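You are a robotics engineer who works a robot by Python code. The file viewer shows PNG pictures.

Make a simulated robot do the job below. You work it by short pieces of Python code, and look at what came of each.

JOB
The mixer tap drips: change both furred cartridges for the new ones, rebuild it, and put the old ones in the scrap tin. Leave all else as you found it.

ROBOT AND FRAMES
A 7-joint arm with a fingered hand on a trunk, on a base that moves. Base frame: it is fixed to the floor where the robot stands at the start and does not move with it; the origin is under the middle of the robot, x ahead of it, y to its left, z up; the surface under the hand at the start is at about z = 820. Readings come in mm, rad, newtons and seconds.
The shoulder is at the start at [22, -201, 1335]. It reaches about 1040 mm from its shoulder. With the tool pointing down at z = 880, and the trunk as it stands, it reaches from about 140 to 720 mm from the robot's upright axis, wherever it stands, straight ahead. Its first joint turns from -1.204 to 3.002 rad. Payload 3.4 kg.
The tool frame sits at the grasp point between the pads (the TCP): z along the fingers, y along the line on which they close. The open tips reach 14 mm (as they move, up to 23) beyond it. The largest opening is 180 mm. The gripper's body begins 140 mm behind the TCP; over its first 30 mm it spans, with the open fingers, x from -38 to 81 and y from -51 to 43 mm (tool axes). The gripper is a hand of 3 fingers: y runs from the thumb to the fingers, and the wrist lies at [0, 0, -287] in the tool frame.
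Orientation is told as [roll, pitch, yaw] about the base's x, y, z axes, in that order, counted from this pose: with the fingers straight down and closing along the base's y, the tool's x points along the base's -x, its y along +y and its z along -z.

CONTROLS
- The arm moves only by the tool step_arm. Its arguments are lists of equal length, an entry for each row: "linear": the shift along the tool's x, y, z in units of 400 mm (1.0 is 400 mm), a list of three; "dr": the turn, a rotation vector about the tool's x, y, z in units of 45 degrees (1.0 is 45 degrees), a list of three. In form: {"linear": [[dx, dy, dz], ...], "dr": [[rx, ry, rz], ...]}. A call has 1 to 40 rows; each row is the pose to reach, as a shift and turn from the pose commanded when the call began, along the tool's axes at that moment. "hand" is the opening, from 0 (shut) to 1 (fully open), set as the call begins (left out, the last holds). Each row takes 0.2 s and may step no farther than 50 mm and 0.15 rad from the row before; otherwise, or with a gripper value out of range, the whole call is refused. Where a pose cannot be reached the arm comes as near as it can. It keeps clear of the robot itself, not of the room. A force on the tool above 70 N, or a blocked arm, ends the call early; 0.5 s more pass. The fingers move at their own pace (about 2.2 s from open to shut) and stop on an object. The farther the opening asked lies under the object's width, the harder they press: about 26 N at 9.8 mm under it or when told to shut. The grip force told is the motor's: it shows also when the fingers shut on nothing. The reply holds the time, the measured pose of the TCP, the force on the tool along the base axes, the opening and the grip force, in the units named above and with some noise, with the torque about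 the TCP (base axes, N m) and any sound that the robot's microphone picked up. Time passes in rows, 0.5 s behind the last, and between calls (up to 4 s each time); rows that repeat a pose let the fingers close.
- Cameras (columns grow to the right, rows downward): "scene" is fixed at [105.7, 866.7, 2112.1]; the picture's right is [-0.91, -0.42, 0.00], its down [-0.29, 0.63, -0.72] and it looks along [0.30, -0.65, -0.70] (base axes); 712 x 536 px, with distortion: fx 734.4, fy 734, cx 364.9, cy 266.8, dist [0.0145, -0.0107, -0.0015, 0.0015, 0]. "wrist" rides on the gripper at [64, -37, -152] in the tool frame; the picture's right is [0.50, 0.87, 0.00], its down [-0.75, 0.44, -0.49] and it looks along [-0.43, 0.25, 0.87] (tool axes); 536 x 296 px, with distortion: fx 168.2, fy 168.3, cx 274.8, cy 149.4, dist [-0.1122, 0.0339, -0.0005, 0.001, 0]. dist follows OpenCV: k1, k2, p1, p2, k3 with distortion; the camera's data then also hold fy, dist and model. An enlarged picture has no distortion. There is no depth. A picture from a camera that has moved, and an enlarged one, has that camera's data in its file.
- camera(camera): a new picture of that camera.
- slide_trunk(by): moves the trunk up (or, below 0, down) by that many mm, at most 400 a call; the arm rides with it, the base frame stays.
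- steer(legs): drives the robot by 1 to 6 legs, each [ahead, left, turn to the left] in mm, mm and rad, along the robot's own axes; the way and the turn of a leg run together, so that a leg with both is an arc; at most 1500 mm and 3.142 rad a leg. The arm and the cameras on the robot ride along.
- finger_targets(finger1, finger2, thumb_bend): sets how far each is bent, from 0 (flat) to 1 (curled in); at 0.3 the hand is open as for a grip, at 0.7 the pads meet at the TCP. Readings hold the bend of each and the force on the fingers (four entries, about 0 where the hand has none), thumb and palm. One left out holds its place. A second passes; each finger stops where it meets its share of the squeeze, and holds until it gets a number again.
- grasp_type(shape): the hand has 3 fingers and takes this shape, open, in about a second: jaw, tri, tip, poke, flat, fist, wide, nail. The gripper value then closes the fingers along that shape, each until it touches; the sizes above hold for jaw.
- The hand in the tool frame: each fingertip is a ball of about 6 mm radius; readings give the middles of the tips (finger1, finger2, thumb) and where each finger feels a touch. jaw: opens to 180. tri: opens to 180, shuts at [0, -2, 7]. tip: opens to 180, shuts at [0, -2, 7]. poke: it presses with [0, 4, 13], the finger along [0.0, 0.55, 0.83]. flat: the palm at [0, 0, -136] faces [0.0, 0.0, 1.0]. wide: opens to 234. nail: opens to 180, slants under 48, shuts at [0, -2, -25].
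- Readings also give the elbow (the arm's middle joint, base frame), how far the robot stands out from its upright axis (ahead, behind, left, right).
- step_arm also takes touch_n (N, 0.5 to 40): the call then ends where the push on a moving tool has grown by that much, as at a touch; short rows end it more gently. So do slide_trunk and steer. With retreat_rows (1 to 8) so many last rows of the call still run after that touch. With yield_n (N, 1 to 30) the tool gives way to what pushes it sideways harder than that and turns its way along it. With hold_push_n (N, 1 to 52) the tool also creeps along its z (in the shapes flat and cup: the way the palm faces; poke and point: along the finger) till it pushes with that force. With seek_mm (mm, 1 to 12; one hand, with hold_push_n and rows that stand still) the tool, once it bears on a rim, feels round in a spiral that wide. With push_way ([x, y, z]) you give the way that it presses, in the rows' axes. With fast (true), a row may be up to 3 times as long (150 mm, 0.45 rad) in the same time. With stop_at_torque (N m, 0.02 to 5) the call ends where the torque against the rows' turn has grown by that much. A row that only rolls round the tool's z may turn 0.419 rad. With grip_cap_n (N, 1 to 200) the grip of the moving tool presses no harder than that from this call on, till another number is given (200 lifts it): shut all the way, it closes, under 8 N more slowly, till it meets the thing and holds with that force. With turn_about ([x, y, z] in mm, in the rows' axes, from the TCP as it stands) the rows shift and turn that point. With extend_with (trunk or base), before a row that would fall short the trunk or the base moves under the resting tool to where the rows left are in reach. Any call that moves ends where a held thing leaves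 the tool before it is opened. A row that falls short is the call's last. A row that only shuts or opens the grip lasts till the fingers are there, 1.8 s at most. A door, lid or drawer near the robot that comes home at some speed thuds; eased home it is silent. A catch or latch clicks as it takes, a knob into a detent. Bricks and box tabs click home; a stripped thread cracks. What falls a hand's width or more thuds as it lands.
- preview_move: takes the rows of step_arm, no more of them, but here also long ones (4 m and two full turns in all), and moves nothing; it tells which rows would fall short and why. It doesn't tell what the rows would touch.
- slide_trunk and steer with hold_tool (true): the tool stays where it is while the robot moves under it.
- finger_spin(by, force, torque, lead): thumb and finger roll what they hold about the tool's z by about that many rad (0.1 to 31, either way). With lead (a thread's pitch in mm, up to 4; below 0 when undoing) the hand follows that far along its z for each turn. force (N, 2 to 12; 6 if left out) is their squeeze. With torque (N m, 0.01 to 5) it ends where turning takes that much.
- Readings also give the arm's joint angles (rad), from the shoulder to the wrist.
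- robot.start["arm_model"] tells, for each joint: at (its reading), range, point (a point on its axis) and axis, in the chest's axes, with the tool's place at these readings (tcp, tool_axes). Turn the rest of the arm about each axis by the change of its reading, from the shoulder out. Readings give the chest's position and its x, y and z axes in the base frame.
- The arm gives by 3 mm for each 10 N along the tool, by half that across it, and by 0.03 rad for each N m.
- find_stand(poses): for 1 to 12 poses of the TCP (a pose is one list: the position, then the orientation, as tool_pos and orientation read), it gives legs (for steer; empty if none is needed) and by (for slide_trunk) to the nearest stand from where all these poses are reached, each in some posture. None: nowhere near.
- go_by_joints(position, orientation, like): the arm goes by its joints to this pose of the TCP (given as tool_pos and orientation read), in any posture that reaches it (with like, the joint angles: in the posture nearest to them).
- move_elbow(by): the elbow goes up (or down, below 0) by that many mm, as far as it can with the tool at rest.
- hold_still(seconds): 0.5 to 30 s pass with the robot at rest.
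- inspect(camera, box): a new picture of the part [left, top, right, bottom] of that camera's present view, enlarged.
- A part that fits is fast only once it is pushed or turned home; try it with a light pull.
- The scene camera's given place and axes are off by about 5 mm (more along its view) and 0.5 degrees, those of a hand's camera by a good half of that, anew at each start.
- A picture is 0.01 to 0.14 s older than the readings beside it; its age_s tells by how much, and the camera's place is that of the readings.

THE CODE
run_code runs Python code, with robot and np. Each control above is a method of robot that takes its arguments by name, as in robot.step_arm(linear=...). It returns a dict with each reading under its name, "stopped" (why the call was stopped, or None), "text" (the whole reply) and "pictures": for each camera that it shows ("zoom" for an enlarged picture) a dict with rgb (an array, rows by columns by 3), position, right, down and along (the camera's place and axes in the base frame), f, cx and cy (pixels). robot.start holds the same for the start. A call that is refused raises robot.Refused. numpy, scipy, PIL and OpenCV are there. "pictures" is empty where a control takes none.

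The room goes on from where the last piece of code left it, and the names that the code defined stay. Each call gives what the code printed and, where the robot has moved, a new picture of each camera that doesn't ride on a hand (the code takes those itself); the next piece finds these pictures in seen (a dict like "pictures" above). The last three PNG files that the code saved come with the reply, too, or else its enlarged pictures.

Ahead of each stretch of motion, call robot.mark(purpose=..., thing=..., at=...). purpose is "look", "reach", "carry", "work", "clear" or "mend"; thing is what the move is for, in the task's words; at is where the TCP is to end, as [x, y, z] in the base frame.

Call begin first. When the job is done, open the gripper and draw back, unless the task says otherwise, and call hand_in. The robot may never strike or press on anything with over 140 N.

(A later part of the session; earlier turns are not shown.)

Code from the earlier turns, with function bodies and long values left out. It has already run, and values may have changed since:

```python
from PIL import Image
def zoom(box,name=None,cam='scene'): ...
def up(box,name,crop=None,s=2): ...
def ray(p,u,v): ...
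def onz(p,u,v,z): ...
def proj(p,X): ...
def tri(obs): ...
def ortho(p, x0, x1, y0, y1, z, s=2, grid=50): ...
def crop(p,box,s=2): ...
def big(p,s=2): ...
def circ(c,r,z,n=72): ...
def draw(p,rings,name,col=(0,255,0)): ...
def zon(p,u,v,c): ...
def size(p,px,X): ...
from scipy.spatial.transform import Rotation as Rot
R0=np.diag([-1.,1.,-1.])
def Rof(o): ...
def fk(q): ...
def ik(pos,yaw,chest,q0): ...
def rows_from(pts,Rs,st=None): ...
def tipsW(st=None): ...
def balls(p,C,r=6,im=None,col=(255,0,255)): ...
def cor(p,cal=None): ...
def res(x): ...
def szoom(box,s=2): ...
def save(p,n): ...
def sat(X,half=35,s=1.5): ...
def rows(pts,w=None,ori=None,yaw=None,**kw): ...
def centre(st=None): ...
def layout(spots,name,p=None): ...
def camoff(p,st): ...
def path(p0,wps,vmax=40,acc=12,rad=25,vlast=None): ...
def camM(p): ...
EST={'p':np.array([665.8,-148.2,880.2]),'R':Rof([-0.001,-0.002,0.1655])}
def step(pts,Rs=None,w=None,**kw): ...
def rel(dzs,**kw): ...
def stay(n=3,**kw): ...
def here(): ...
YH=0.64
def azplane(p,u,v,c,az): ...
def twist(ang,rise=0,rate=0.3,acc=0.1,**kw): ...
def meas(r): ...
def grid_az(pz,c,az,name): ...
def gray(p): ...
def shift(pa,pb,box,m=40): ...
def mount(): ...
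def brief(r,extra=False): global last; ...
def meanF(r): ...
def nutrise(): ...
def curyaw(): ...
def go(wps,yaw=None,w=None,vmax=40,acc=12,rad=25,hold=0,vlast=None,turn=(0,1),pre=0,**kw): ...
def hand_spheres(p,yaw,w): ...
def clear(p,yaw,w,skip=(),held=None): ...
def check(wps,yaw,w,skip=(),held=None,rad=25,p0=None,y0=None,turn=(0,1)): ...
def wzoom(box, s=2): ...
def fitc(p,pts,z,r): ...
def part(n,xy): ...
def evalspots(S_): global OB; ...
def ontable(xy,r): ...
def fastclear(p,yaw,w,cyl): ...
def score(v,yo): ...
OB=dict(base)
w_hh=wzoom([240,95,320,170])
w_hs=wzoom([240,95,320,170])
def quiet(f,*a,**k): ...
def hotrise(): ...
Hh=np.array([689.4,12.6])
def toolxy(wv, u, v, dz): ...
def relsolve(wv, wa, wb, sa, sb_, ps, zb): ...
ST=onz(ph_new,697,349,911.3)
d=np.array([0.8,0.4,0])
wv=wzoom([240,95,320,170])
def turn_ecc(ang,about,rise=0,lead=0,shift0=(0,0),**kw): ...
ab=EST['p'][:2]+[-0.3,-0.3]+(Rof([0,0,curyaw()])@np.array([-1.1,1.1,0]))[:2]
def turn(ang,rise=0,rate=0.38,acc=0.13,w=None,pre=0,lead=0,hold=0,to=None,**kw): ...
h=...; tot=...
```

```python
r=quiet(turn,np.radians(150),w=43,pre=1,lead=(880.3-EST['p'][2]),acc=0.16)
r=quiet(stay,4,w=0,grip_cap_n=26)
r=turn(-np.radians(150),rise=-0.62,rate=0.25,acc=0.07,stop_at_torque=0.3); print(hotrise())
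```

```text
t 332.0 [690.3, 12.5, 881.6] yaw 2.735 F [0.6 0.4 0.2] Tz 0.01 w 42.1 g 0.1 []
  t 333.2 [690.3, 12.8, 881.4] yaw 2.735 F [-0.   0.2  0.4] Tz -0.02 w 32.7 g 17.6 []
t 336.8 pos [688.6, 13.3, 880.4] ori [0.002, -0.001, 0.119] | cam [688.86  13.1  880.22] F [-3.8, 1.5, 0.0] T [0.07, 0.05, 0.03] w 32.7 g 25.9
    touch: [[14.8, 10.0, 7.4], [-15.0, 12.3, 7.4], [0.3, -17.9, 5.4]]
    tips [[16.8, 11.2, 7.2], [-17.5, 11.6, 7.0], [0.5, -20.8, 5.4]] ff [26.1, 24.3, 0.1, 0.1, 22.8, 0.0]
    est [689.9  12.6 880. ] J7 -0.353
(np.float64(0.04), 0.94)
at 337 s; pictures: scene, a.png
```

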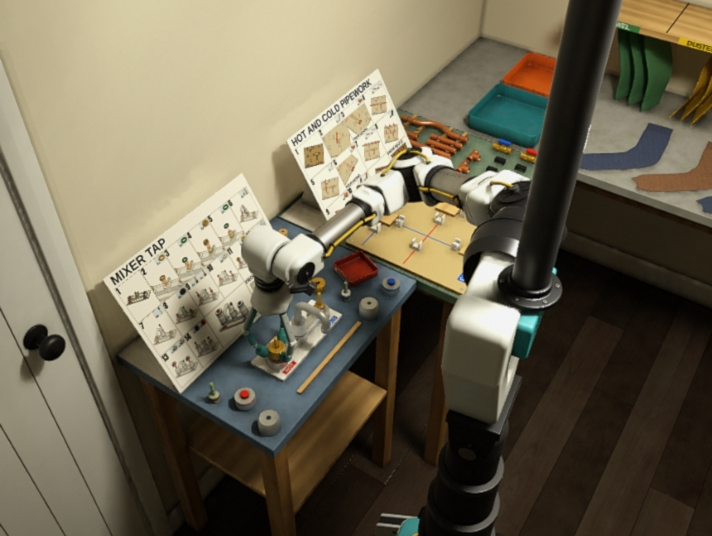

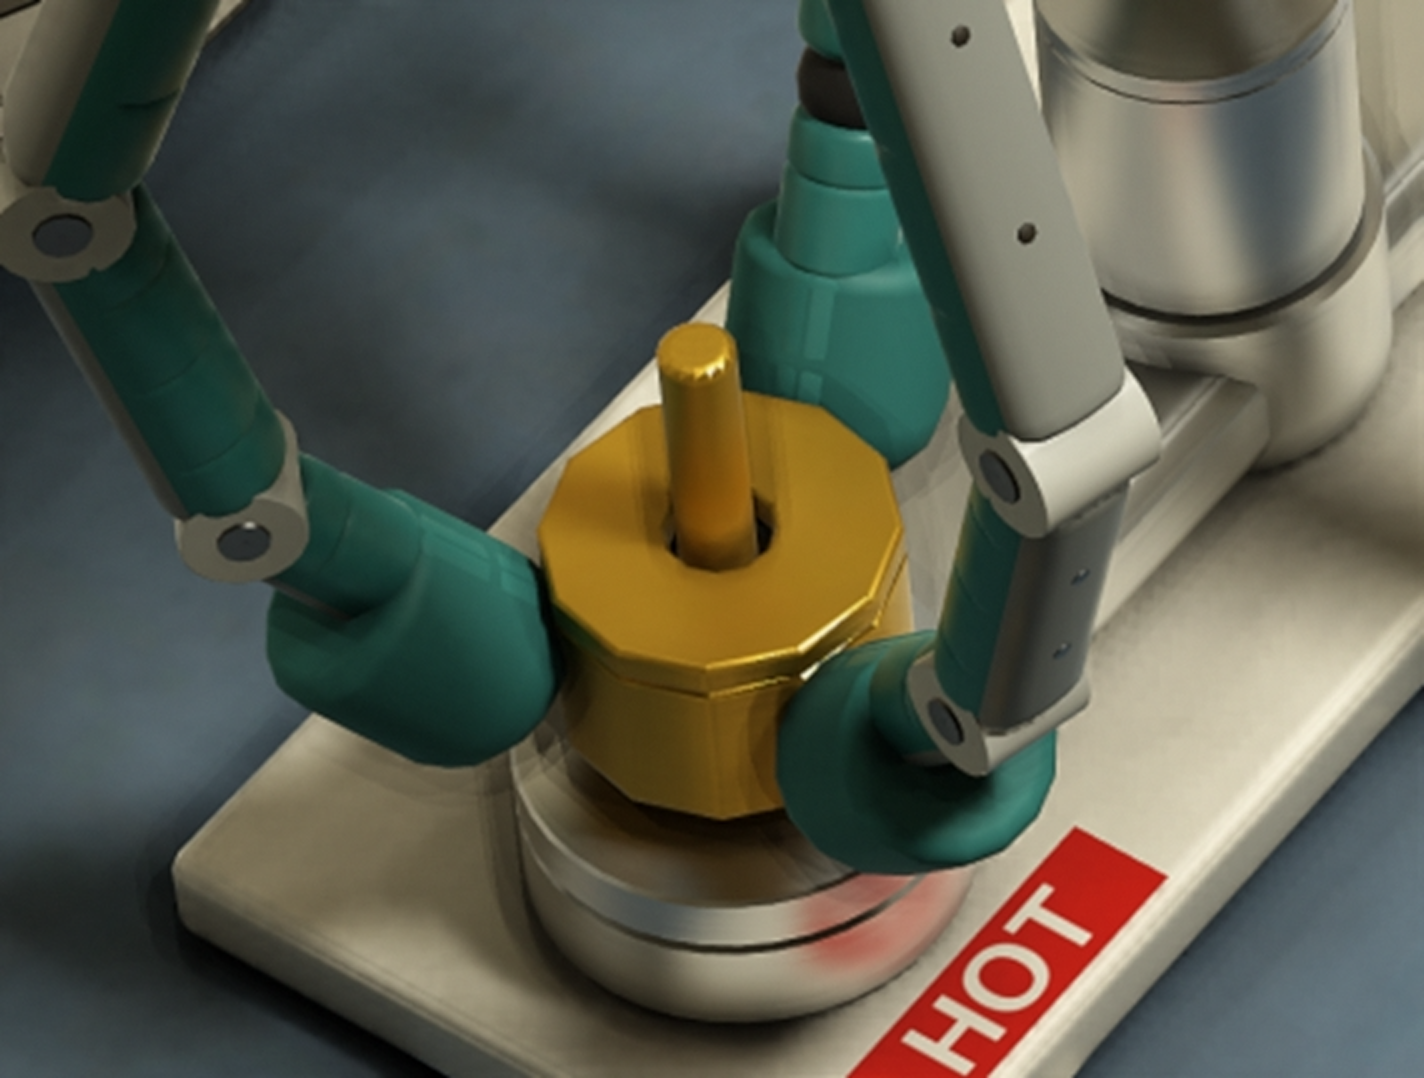

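```python
r=quiet(turn,np.radians(90),w=43,pre=1,acc=0.16)
r=quiet(stay,4,w=0,grip_cap_n=26)
r=turn(-np.radians(90),rise=-0.2,rate=0.08,acc=0.05,stop_at_torque=0.35); print(hotrise()); print(r['text'])
```

```text
t 339.6 [689.2, 11.9, 880.7] yaw 1.687 F [-0.3  0.3 -0.4] Tz 0.0 w 43.2 g 0.1 []
  t 341.1 [690.0, 12.6, 880.8] yaw 1.687 F [0.4 0.2 0.2] Tz 0.02 w 32.8 g 17.8 []
t 347.1 pos [689.5, 12.3, 880.3] ori [0.004, -0.001, 0.124] | cam [687.82  13.16 879.91] F [-2.2, 0.6, -0.9] T [0.02, -0.01, 0.34] w 33.0 g 25.9
    touch: [[15.6, 9.6, 7.0], [-14.9, 10.2, 7.3], [-0.4, -17.1, 5.9]]
    tips [[18.3, 9.9, 7.0], [-17.7, 11.3, 6.8], [-0.4, -20.1, 5.5]] ff [26.6, 24.7, 0.1, 0.1, 26.1, 0.0]
    est [689.5  12.6 880.2] J7 -0.363
(np.float64(-0.3), 0.93)
t: 347.1
tool_pos: [689.5, 12.3, 880.3]
orientation: [0.004, -0.001, 0.124]
ft_force: [-2.2, 0.6, -0.9]
torque: [0.02, -0.01, 0.34]
width: 33.0
grip_force: 25.9
shape: jaw
bend: [0.64, 0.63, 0.63]
finger forces: [26.6, 24.7, 0.1, 0.1, 26.1, 0.0]
fingertips: [[18.3, 9.9, 7.0], [-17.7, 11.3, 6.8], [-0.4, -20.1, 5.5]]
touch: [[15.6, 9.6, 7.0], [-14.9, 10.2, 7.3], [-0.4, -17.1, 5.9]]
joint angles: [1.068, 0.707, -1.442, 2.066, 1.133, -1.569, -0.363]
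elbow: [510.2, -306.0, 1185.0]
joints allow a turn about the tool's z of: [3.665, -2.793]
trunk travel left (down, up): [-438.0, 105.0]
robot x, y, heading: [214.4, 121.7, -0.001]
stands out: [537.0, 289.0, 266.0, 502.0]
chest position: [219.3, 113.5, 1332.9]
chest axes: [[1.0, -0.0003, -0.0091], [0.0003, 1.0, 0.0036], [0.0091, -0.0036, 1.0]]
at 347 s; pictures: scene, a.png
```

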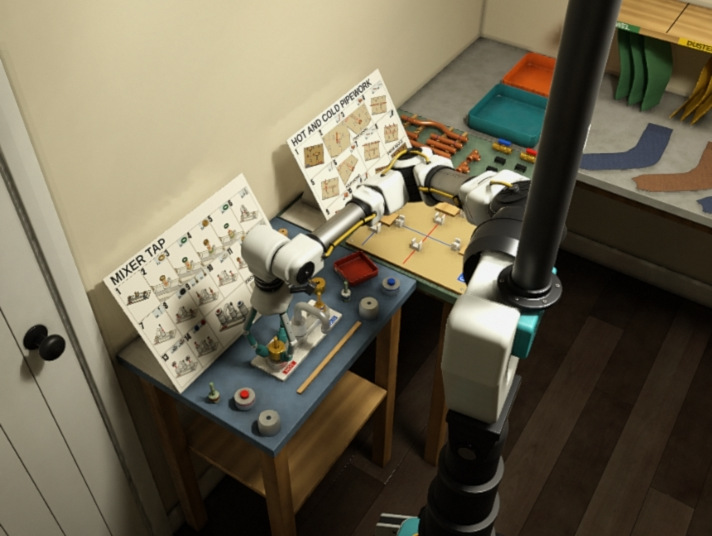

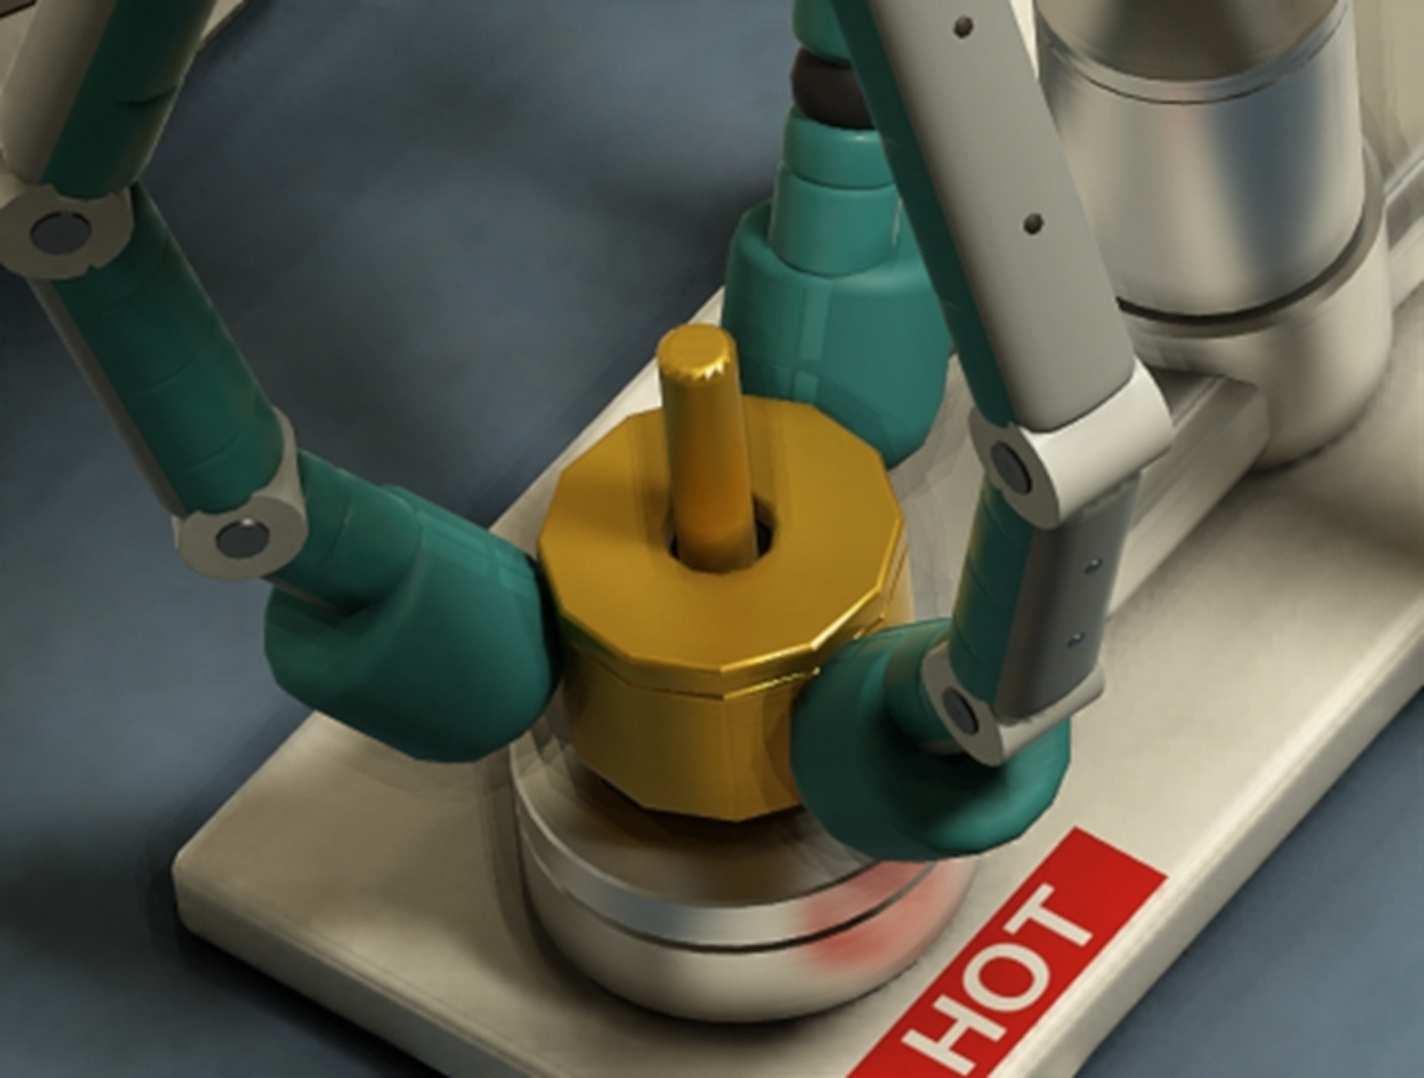

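```python
psh=sat([624.5,163.5,850],half=20,s=1.5); save(psh,'a.png'); phh=sat([700.5,134.5,850],half=20,s=1.5); save(phh,'b.png')
Image.fromarray(np.concatenate([w_hs['rgb'],w_hh['rgb']],0)).save('c.png')
```

```text
at 347 s; pictures: a.png, b.png, c.png
```

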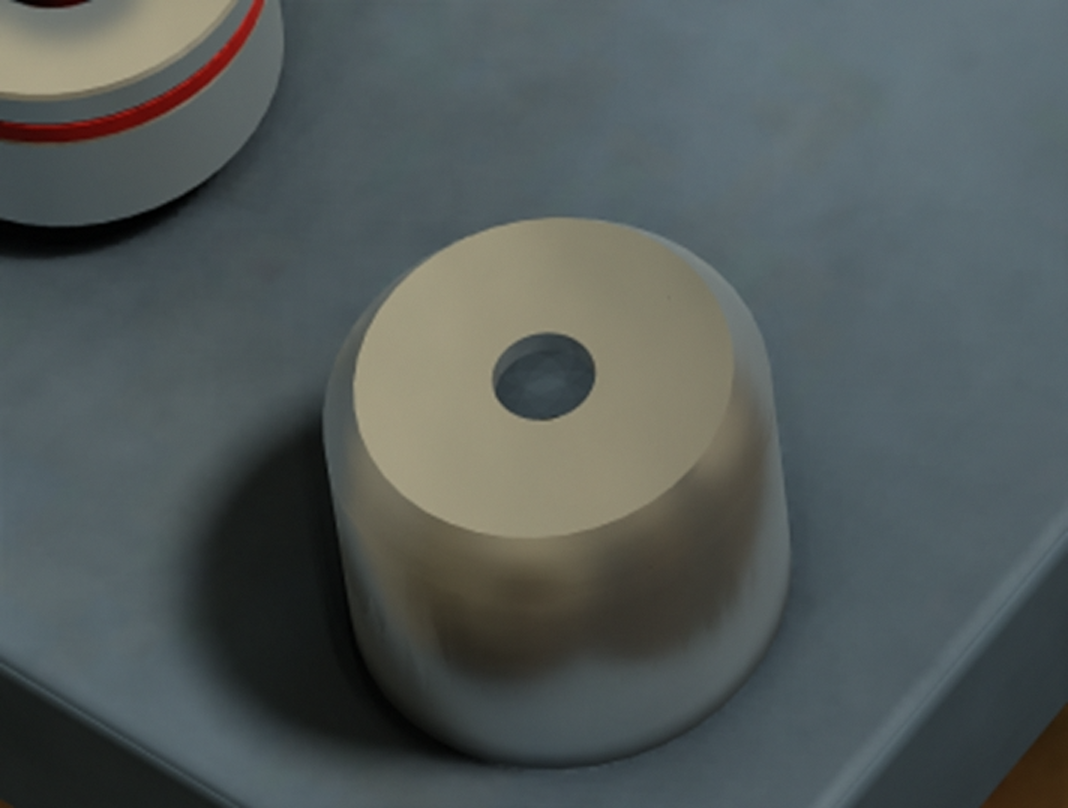

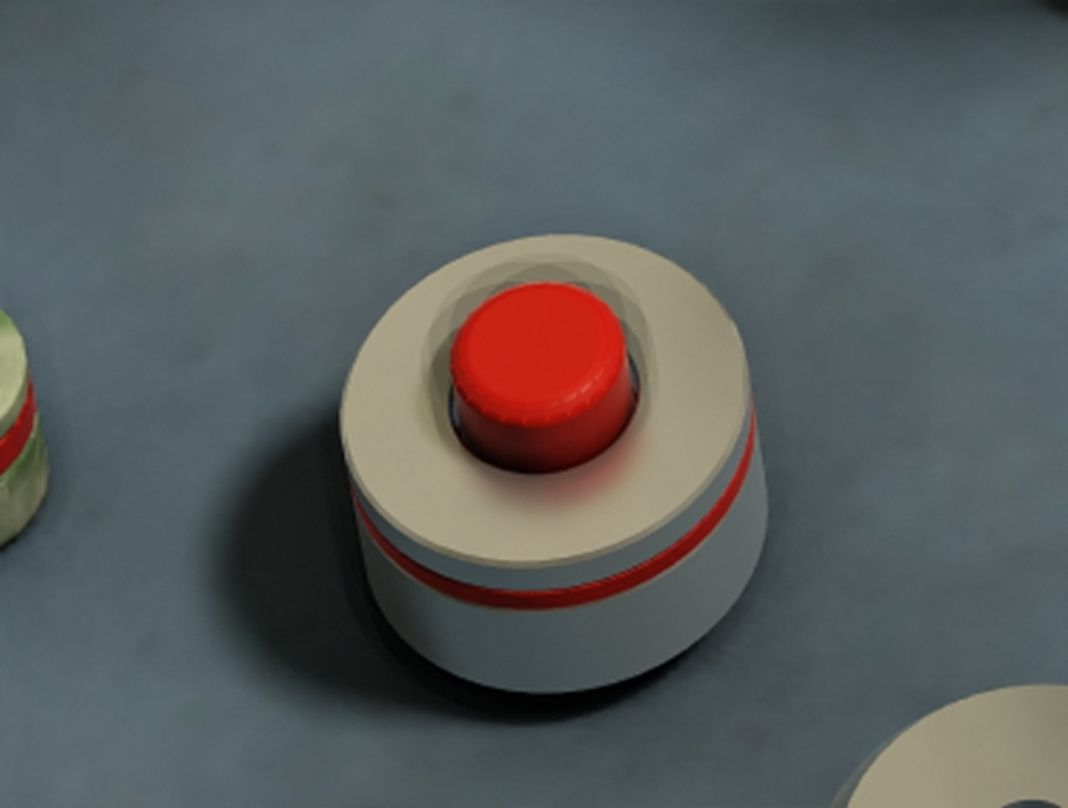

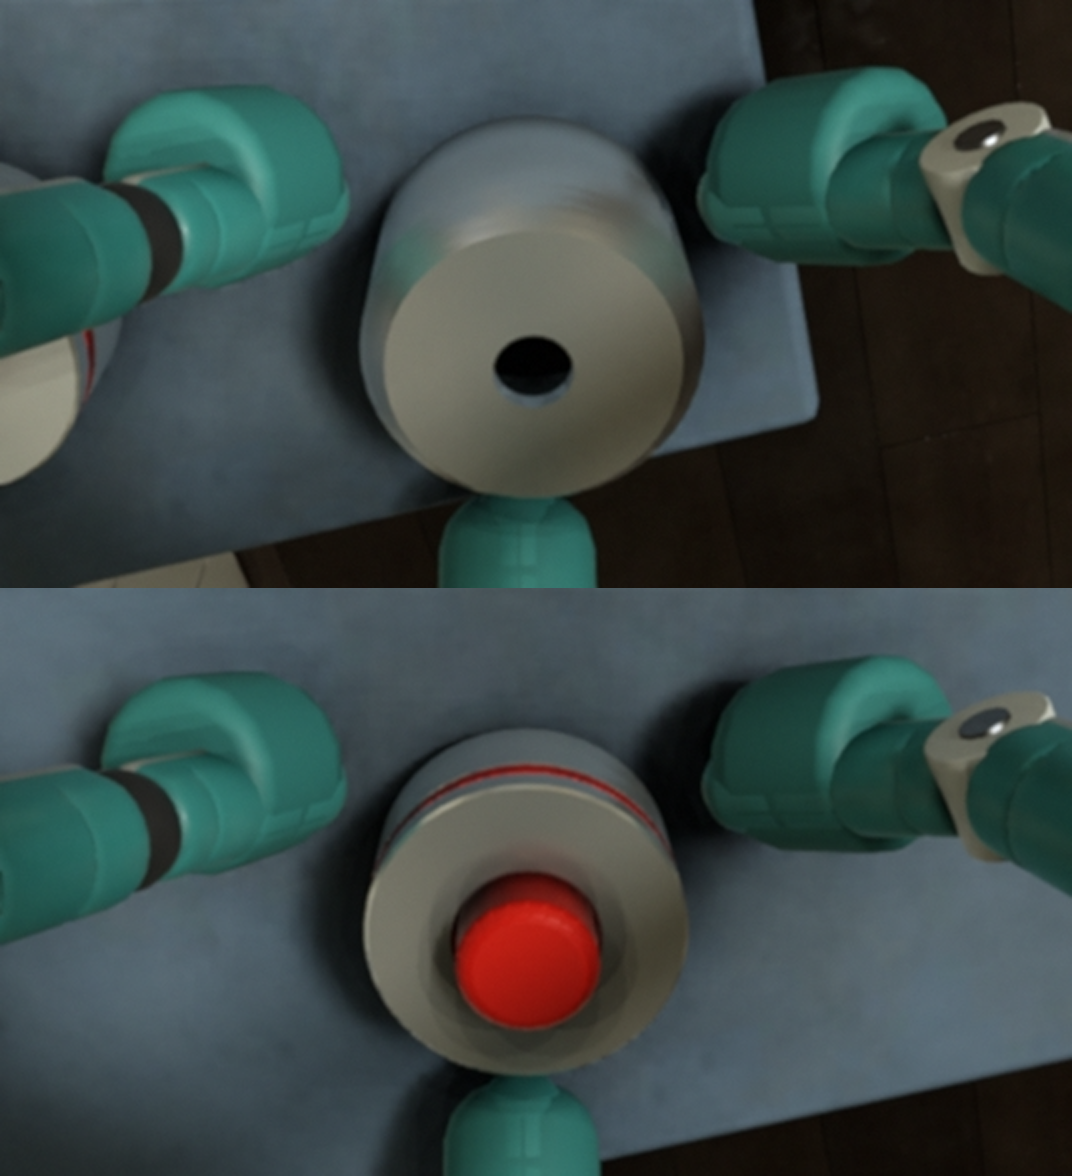

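```python
a=tri([(w_hs,533,371),(psh,544,376)]); b=tri([(w_hh,527,964-588),(phh,539,350)]); print(a,b); SH=a[0][:2]; HA=b[0][:2]
OB['hot']=[(*Hh,24,855),(*Hh,18.5,883.5),(*Hh,4,911.5)]; OB['h_shroud']=part('shroud',SH); OB['h_handle']=part('handle',HA)
robot.mark(purpose='clear',thing='hot nut',at=[*Hh,945])
r=quiet(stay,1,w=44)
YAW=YH; wps=[[*here(),948],[*SH,920],[*SH,848.5]]
check(wps,YAW,56,rad=[16,25],turn=(0,0.6))
robot.mark(purpose='reach',thing='hot shroud',at=[*SH,848])
r=go(wps,w=56,rad=[16,25],turn=(0,0.6))
r=stay(4,w=0,grip_cap_n=15); print(centre()); zg=(EST['p'][2]+meas(r)[0][2])/2
wv=wzoom([240,95,320,170]); save(wv,'a.png')
```

```text
(array([624.4, 163.9, 858. ]), [0.1, 0.1]) (array([700.1, 132.6, 857.5]), [0.2, 0.2])
  t 348.5 [690.1, 12.2, 881.2] yaw 0.116 F [-0.7  0.2 -0.8] Tz -0.02 w 42.4 g 0.1 []
check [(3.8, 'spoutbase', [690.0, 12.0, 882.0]), (5.0, 'h_shroud', [624.0, 164.0, 862.0]), (8.5, 'hot', [690.0, 12.0, 882.0]), (9.2, 'spout', [690.0, 12.0, 882.0])]
t 351.8 pos [625.5, 163.7, 848.0] ori [-0.006, -0.005, 0.641] | cam [624.37 163.74 848.44] F [-0.2, 0.5, -1.1] T [0.0, 0.0, 0.01] w 55.9 g 0.0
    tips [[29.2, 17.3, 7.3], [-29.8, 17.4, 6.7], [-0.2, -34.7, 7.4]] ff [0.1, 0.0, 0.1, 0.0, 0.0, 0.0]
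    est [624.6 163.8 848.4]
t 353.5 pos [625.4, 163.6, 847.6] ori [-0.006, -0.005, 0.641] | cam [624.3  163.6  848.06] F [-0.6, -0.8, -0.6] T [0.02, 0.02, 0.0] w 39.6 g 10.5
    mean force: [0.07, -0.04, 0.09]
    touch: [[19.4, 10.8, 6.9], [-18.9, 11.5, 7.4], [0.1, -21.0, 6.7]]
    tips [[21.3, 12.2, 6.8], [-22.6, 13.3, 6.6], [-0.2, -25.2, 6.4]] ff [9.6, 9.6, 0.0, 0.0, 10.1, 0.0]
    est [624.7 163.8 848.2]
(array([626.15, 164.26]), 38.7, 841.0)
at 354 s; pictures: scene, a.png
```

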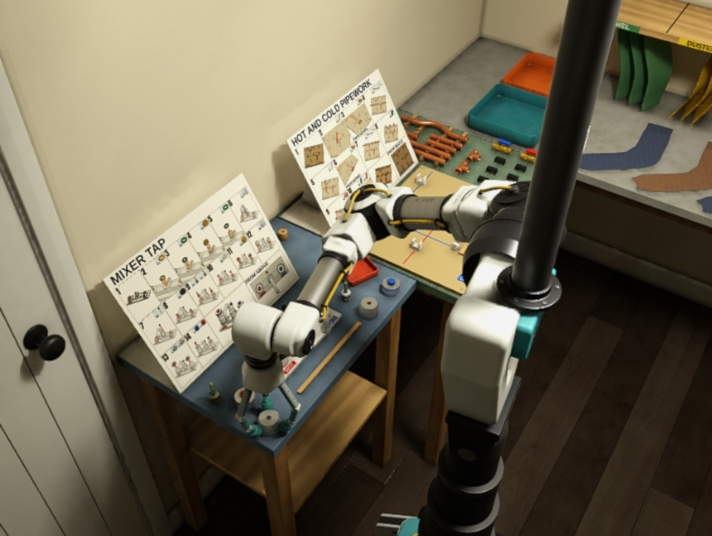

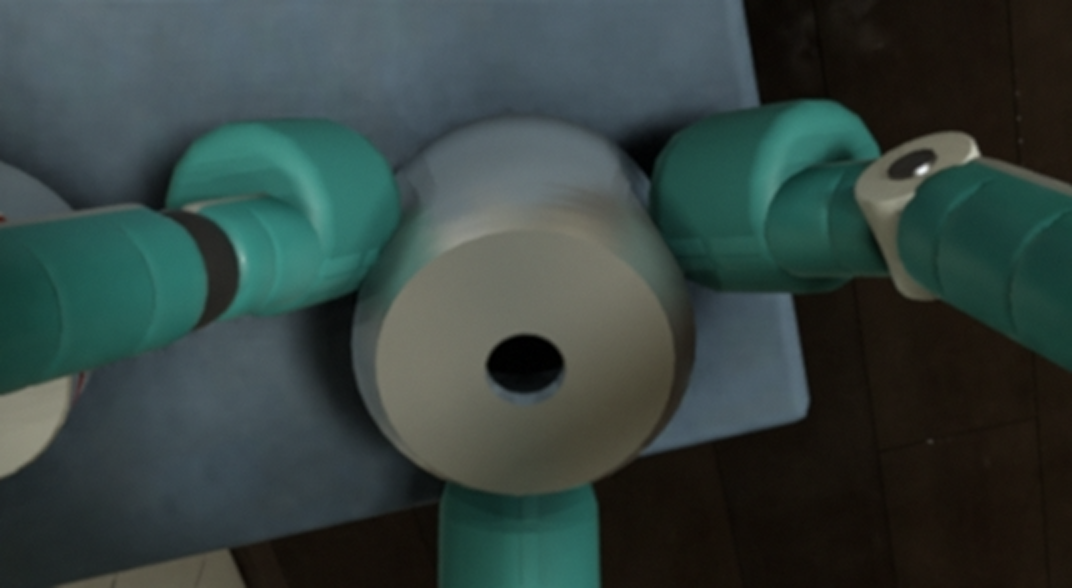

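```python
off=toolxy(wv,526,369,9.5); print(off); del OB['h_shroud']
tgt=Hh-(Rof([0,0,YAW])@off)[:2]
wps=[[*here(),920],[*((np.array(here())+tgt)/2),955],[*tgt,955],[*tgt,913]]
check(wps,YAW,40,rad=[30,40,14],held=(22.5,26))
robot.mark(purpose='carry',thing='hot shroud',at=[*Hh,880])
r=go(wps,rad=[30,40,14],vmax=36,acc=11)
wv=wzoom([240,95,320,170]); ps=sat([*Hh,905],half=20,s=2); draw(wv,[(Hh,23,854),(Hh,4,911.3)],'a.png'); save(ps,'b.png')
```

```text
[-0.24555537  0.06637698 -9.5       ]
check [(3.5, 'hot', [689.0, 12.0, 913.0]), (17.4, 'h_handle', [625.0, 164.0, 850.0]), (30.8, 'rod', [689.0, 12.0, 919.0]), (31.6, 'spoutbase', [689.0, 12.0, 913.0])]
t 356.7 pos [689.2, 10.7, 912.6] ori [-0.006, -0.003, 0.641] | cam [688.91  11.61 912.38] F [0.5, 0.1, -1.2] T [-0.01, -0.01, -0.02] w 39.5 g 15.4
    touch: [[18.7, 11.0, 6.6], [-19.1, 11.1, 6.9], [0.7, -21.3, 6.4]]
    tips [[21.3, 12.2, 6.8], [-22.0, 13.3, 7.4], [-0.2, -25.2, 6.4]] ff [13.6, 14.4, 0.0, 0.0, 13.8, 0.0]
    est [689.2  12.  912.8]
at 357 s; pictures: scene, a.png, b.png
```

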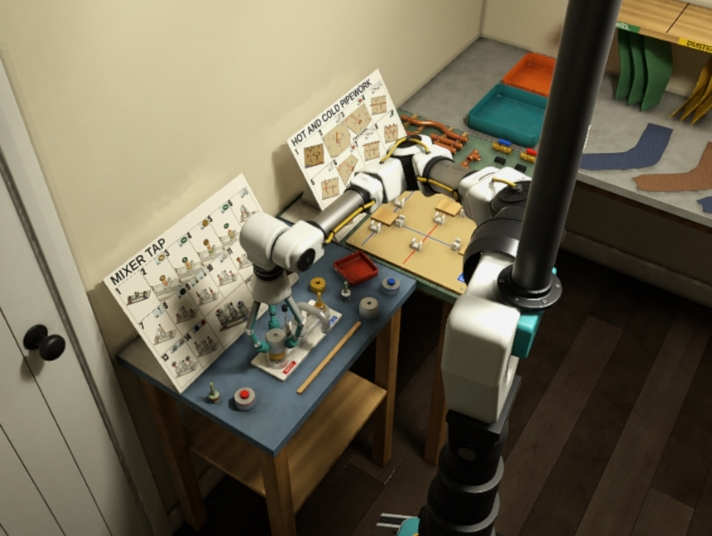

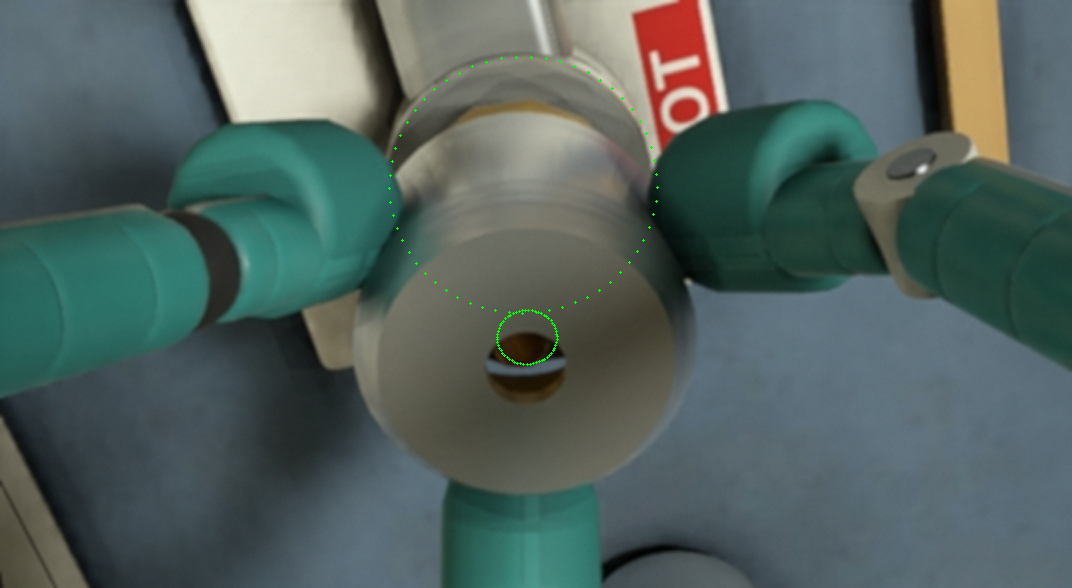

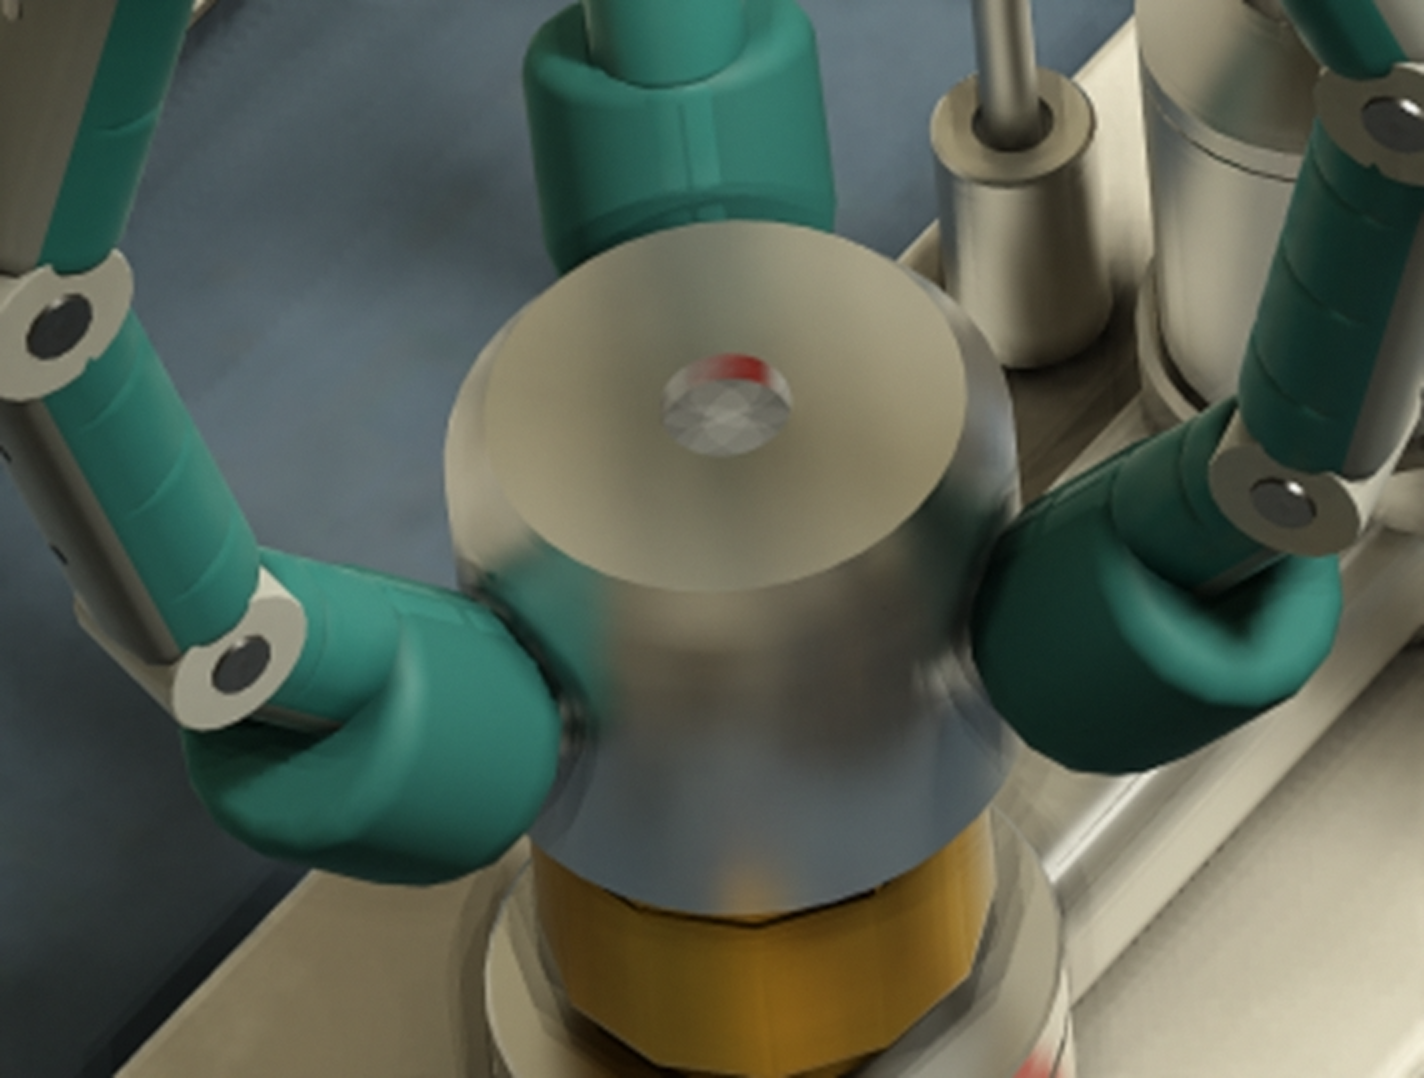

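```python
d=relsolve(wv,(526,368),(526,336),(728,405),ST,ps,911.3); d=np.array([*(0.85*d[:2]),0])
assert np.linalg.norm(d)<2.5
r=rel([d+[0,0,-z] for z in (2,5,8,11,15,20,25,29,32,34,36)],touch_n=3)
wv=wzoom([240,95,320,170]); save(wv,'b.png'); pz=sat([*Hh,890],half=25,s=2); save(pz,'a.png')
```

```text
held [689.1  12.  921.5] [0.6, 0.6] cam shift [0.4 0.3 0. ] -> move [  0.7   0.7 -10.2]
t 359.6 pos [690.0, 13.2, 879.5] ori [-0.004, -0.005, 0.641] | cam [688.77  11.97 879.01] F [0.3, 0.3, 1.2] T [0.01, 0.05, -0.01] w 39.5 g 15.4
    touch: [[19.2, 10.5, 6.9], [-18.2, 11.1, 7.2], [0.0, -21.6, 5.6]]
    stopped in row 11: the force on the tool changed by as much as was asked; the commanded pose now lies on the row's line, as far along as the tool got
    tips [[21.3, 12.2, 6.8], [-22.0, 13.3, 7.4], [-0.2, -25.2, 6.4]] ff [13.7, 14.5, 0.0, 0.1, 14.0, 0.1]
    est [689.6  12.6 879.3]
at 360 s; pictures: scene, b.png, a.png
```

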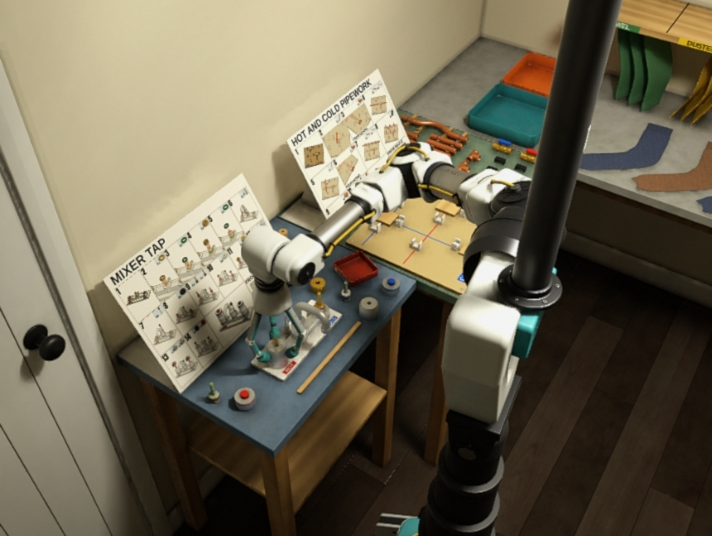

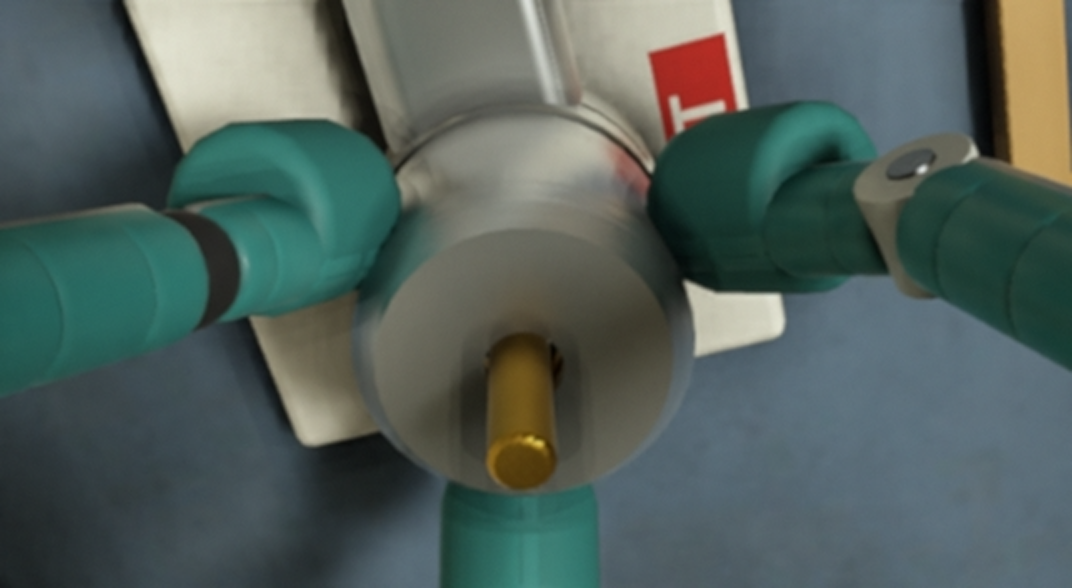

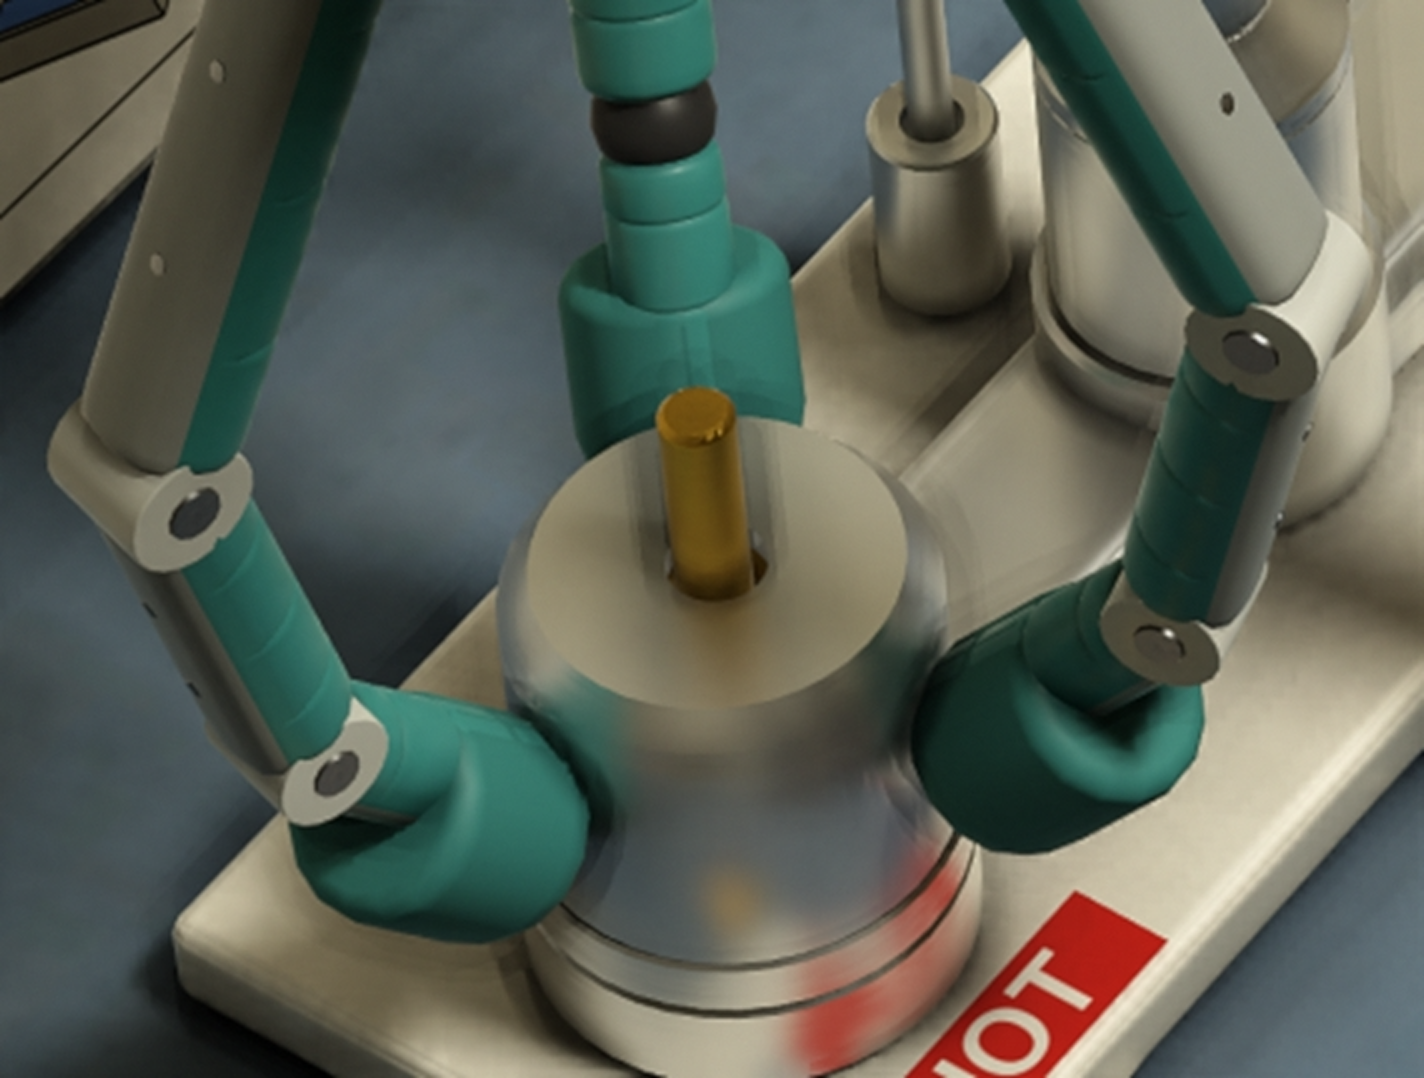

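```python
import inspect as _ins
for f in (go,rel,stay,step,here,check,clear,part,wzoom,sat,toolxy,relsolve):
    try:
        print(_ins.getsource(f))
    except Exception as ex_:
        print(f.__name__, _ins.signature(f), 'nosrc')
print(OB)
print(EST, YAW, here(), curyaw())
p=robot.camera(camera='scene')['pictures']['scene']
save(p,'scene.png')
z1=sat([690,70,870],half=60,s=6) if False else None
```

```text
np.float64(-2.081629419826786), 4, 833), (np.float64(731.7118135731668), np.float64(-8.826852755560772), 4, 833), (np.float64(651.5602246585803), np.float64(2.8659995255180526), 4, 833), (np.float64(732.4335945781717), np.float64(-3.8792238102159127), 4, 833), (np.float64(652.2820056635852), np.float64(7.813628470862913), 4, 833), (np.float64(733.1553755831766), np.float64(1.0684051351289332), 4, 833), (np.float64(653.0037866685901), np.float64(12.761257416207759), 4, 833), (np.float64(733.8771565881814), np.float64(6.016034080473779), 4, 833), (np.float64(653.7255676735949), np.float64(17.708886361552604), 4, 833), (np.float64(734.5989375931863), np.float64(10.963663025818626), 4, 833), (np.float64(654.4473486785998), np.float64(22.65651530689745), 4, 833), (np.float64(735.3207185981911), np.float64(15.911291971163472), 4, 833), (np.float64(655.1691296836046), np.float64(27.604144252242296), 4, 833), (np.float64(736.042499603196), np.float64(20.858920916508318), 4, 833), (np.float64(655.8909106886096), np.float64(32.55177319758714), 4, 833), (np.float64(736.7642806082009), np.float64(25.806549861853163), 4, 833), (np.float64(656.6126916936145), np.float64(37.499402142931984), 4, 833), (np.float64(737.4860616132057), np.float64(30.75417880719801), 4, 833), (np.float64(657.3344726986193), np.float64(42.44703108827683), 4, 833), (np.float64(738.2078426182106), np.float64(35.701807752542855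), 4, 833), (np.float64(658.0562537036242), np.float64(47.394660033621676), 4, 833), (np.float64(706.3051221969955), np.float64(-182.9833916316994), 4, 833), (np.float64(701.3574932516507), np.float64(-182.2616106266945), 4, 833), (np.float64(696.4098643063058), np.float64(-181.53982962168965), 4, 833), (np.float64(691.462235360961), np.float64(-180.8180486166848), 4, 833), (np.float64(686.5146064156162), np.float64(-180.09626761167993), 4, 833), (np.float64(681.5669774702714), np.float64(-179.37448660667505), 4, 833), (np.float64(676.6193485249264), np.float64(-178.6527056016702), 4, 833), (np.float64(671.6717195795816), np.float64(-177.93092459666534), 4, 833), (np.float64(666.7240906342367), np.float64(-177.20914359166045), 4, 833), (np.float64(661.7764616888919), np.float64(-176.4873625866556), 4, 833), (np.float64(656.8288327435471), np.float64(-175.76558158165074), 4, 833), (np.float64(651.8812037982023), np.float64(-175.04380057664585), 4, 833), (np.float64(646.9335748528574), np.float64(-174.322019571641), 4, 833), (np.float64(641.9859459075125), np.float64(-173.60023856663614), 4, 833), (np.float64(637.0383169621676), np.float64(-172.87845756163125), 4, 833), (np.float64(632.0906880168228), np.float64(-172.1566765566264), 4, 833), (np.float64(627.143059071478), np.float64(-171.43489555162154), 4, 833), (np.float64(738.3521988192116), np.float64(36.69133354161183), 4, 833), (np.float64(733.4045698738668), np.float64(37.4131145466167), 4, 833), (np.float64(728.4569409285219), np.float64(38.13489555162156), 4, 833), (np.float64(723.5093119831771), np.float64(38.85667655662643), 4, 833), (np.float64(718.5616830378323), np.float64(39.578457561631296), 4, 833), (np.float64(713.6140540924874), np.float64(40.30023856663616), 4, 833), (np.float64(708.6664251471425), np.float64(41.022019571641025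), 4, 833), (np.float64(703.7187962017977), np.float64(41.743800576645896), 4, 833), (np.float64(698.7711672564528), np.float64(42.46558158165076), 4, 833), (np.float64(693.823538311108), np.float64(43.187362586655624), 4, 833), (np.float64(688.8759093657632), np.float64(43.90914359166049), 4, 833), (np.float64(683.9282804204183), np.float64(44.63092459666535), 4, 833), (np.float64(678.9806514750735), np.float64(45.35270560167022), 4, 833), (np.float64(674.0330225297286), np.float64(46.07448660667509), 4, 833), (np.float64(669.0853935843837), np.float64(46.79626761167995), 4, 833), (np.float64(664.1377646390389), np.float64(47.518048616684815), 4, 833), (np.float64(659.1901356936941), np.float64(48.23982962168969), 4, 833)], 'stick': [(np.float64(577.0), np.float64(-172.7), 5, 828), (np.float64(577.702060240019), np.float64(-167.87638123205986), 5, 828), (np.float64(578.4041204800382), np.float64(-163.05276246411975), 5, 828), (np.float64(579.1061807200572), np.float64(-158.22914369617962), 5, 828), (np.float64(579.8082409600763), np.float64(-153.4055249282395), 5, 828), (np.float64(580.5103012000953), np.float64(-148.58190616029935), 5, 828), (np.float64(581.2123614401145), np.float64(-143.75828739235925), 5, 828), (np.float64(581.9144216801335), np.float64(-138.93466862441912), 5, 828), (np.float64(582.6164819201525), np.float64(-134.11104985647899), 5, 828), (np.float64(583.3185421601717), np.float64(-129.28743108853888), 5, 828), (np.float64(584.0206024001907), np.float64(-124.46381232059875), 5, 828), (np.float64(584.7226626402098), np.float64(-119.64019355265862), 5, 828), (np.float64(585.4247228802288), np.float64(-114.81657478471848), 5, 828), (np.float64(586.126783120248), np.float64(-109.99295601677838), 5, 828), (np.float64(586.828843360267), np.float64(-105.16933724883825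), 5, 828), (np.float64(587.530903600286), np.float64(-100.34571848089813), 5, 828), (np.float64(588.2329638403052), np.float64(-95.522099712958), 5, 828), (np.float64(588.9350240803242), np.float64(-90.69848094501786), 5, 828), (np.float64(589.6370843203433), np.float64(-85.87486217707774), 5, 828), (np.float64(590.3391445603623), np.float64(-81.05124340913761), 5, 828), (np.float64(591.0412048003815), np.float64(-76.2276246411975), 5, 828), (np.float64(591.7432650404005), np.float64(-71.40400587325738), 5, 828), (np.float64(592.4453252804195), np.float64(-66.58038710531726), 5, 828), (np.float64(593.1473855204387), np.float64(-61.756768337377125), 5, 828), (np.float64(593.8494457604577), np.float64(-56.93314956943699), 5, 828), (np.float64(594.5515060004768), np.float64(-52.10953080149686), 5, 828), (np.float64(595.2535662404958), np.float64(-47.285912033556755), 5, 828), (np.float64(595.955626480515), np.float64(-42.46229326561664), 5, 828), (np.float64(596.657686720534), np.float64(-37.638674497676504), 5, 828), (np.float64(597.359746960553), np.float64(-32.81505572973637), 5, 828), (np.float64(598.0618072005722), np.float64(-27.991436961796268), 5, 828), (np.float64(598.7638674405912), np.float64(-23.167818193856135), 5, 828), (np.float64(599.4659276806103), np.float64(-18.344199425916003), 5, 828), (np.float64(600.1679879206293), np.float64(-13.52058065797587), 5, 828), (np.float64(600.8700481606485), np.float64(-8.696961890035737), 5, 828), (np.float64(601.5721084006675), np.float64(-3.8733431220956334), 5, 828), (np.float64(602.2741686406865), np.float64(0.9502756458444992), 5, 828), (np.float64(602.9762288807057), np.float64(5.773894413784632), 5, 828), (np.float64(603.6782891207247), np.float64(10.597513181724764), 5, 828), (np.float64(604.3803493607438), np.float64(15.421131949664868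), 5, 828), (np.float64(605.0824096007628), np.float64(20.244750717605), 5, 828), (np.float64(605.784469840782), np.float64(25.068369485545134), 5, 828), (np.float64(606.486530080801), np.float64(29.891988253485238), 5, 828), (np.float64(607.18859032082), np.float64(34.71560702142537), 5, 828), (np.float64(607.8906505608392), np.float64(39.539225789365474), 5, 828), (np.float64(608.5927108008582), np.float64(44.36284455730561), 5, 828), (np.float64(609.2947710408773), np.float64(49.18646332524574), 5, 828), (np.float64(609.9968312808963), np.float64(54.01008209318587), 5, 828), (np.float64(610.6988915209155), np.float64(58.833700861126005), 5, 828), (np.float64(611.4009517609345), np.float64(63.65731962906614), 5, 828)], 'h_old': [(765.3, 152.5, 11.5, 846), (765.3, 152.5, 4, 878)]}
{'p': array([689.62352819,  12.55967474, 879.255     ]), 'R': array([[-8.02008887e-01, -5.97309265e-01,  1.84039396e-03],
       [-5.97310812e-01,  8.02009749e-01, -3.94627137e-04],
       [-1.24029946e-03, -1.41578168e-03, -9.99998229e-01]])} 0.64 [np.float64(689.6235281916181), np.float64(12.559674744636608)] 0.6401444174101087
at 360 s; pictures: scene.png
```

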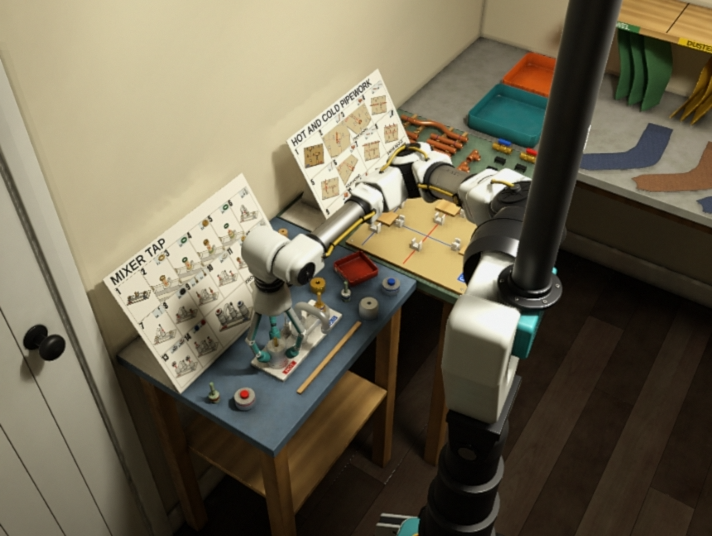

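```python
OB['hot']=[(*Hh,24,855),(*Hh,22.5,889),(*Hh,4,911.5)]
pz=sat([*HA,840],half=30,s=2); draw(pz,[(HA,21.5,850),(HA,9,858.5)],'a.png')
check([[*Hh,935],[*HA,935],[*HA,845]],YH,56,skip=('h_handle',),rad=25)
check([[*Hh,925],[*HA,925],[*HA,845]],YH,56,skip=('h_handle','hot'),rad=25)
print(clear([*HA,845],YH,56,skip=('h_handle',)))
```

```text
check [(4.8, 'hot', [690.0, 13.0, 881.0]), (21.3, 'rod', [690.0, 13.0, 881.0]), (25.6, 'spoutbase', [690.0, 13.0, 885.0]), (29.0, 'h_old', [700.0, 133.0, 851.0])]
check [(21.3, 'rod', [690.0, 13.0, 881.0]), (25.6, 'spoutbase', [690.0, 13.0, 885.0]), (29.0, 'h_old', [700.0, 133.0, 851.0]), (30.2, 'plate', [690.0, 13.0, 881.0])]
[(29.0, 'h_old'), (40.4, 'plate'), (53.4, 'hot')]
at 360 s; pictures: a.png
```

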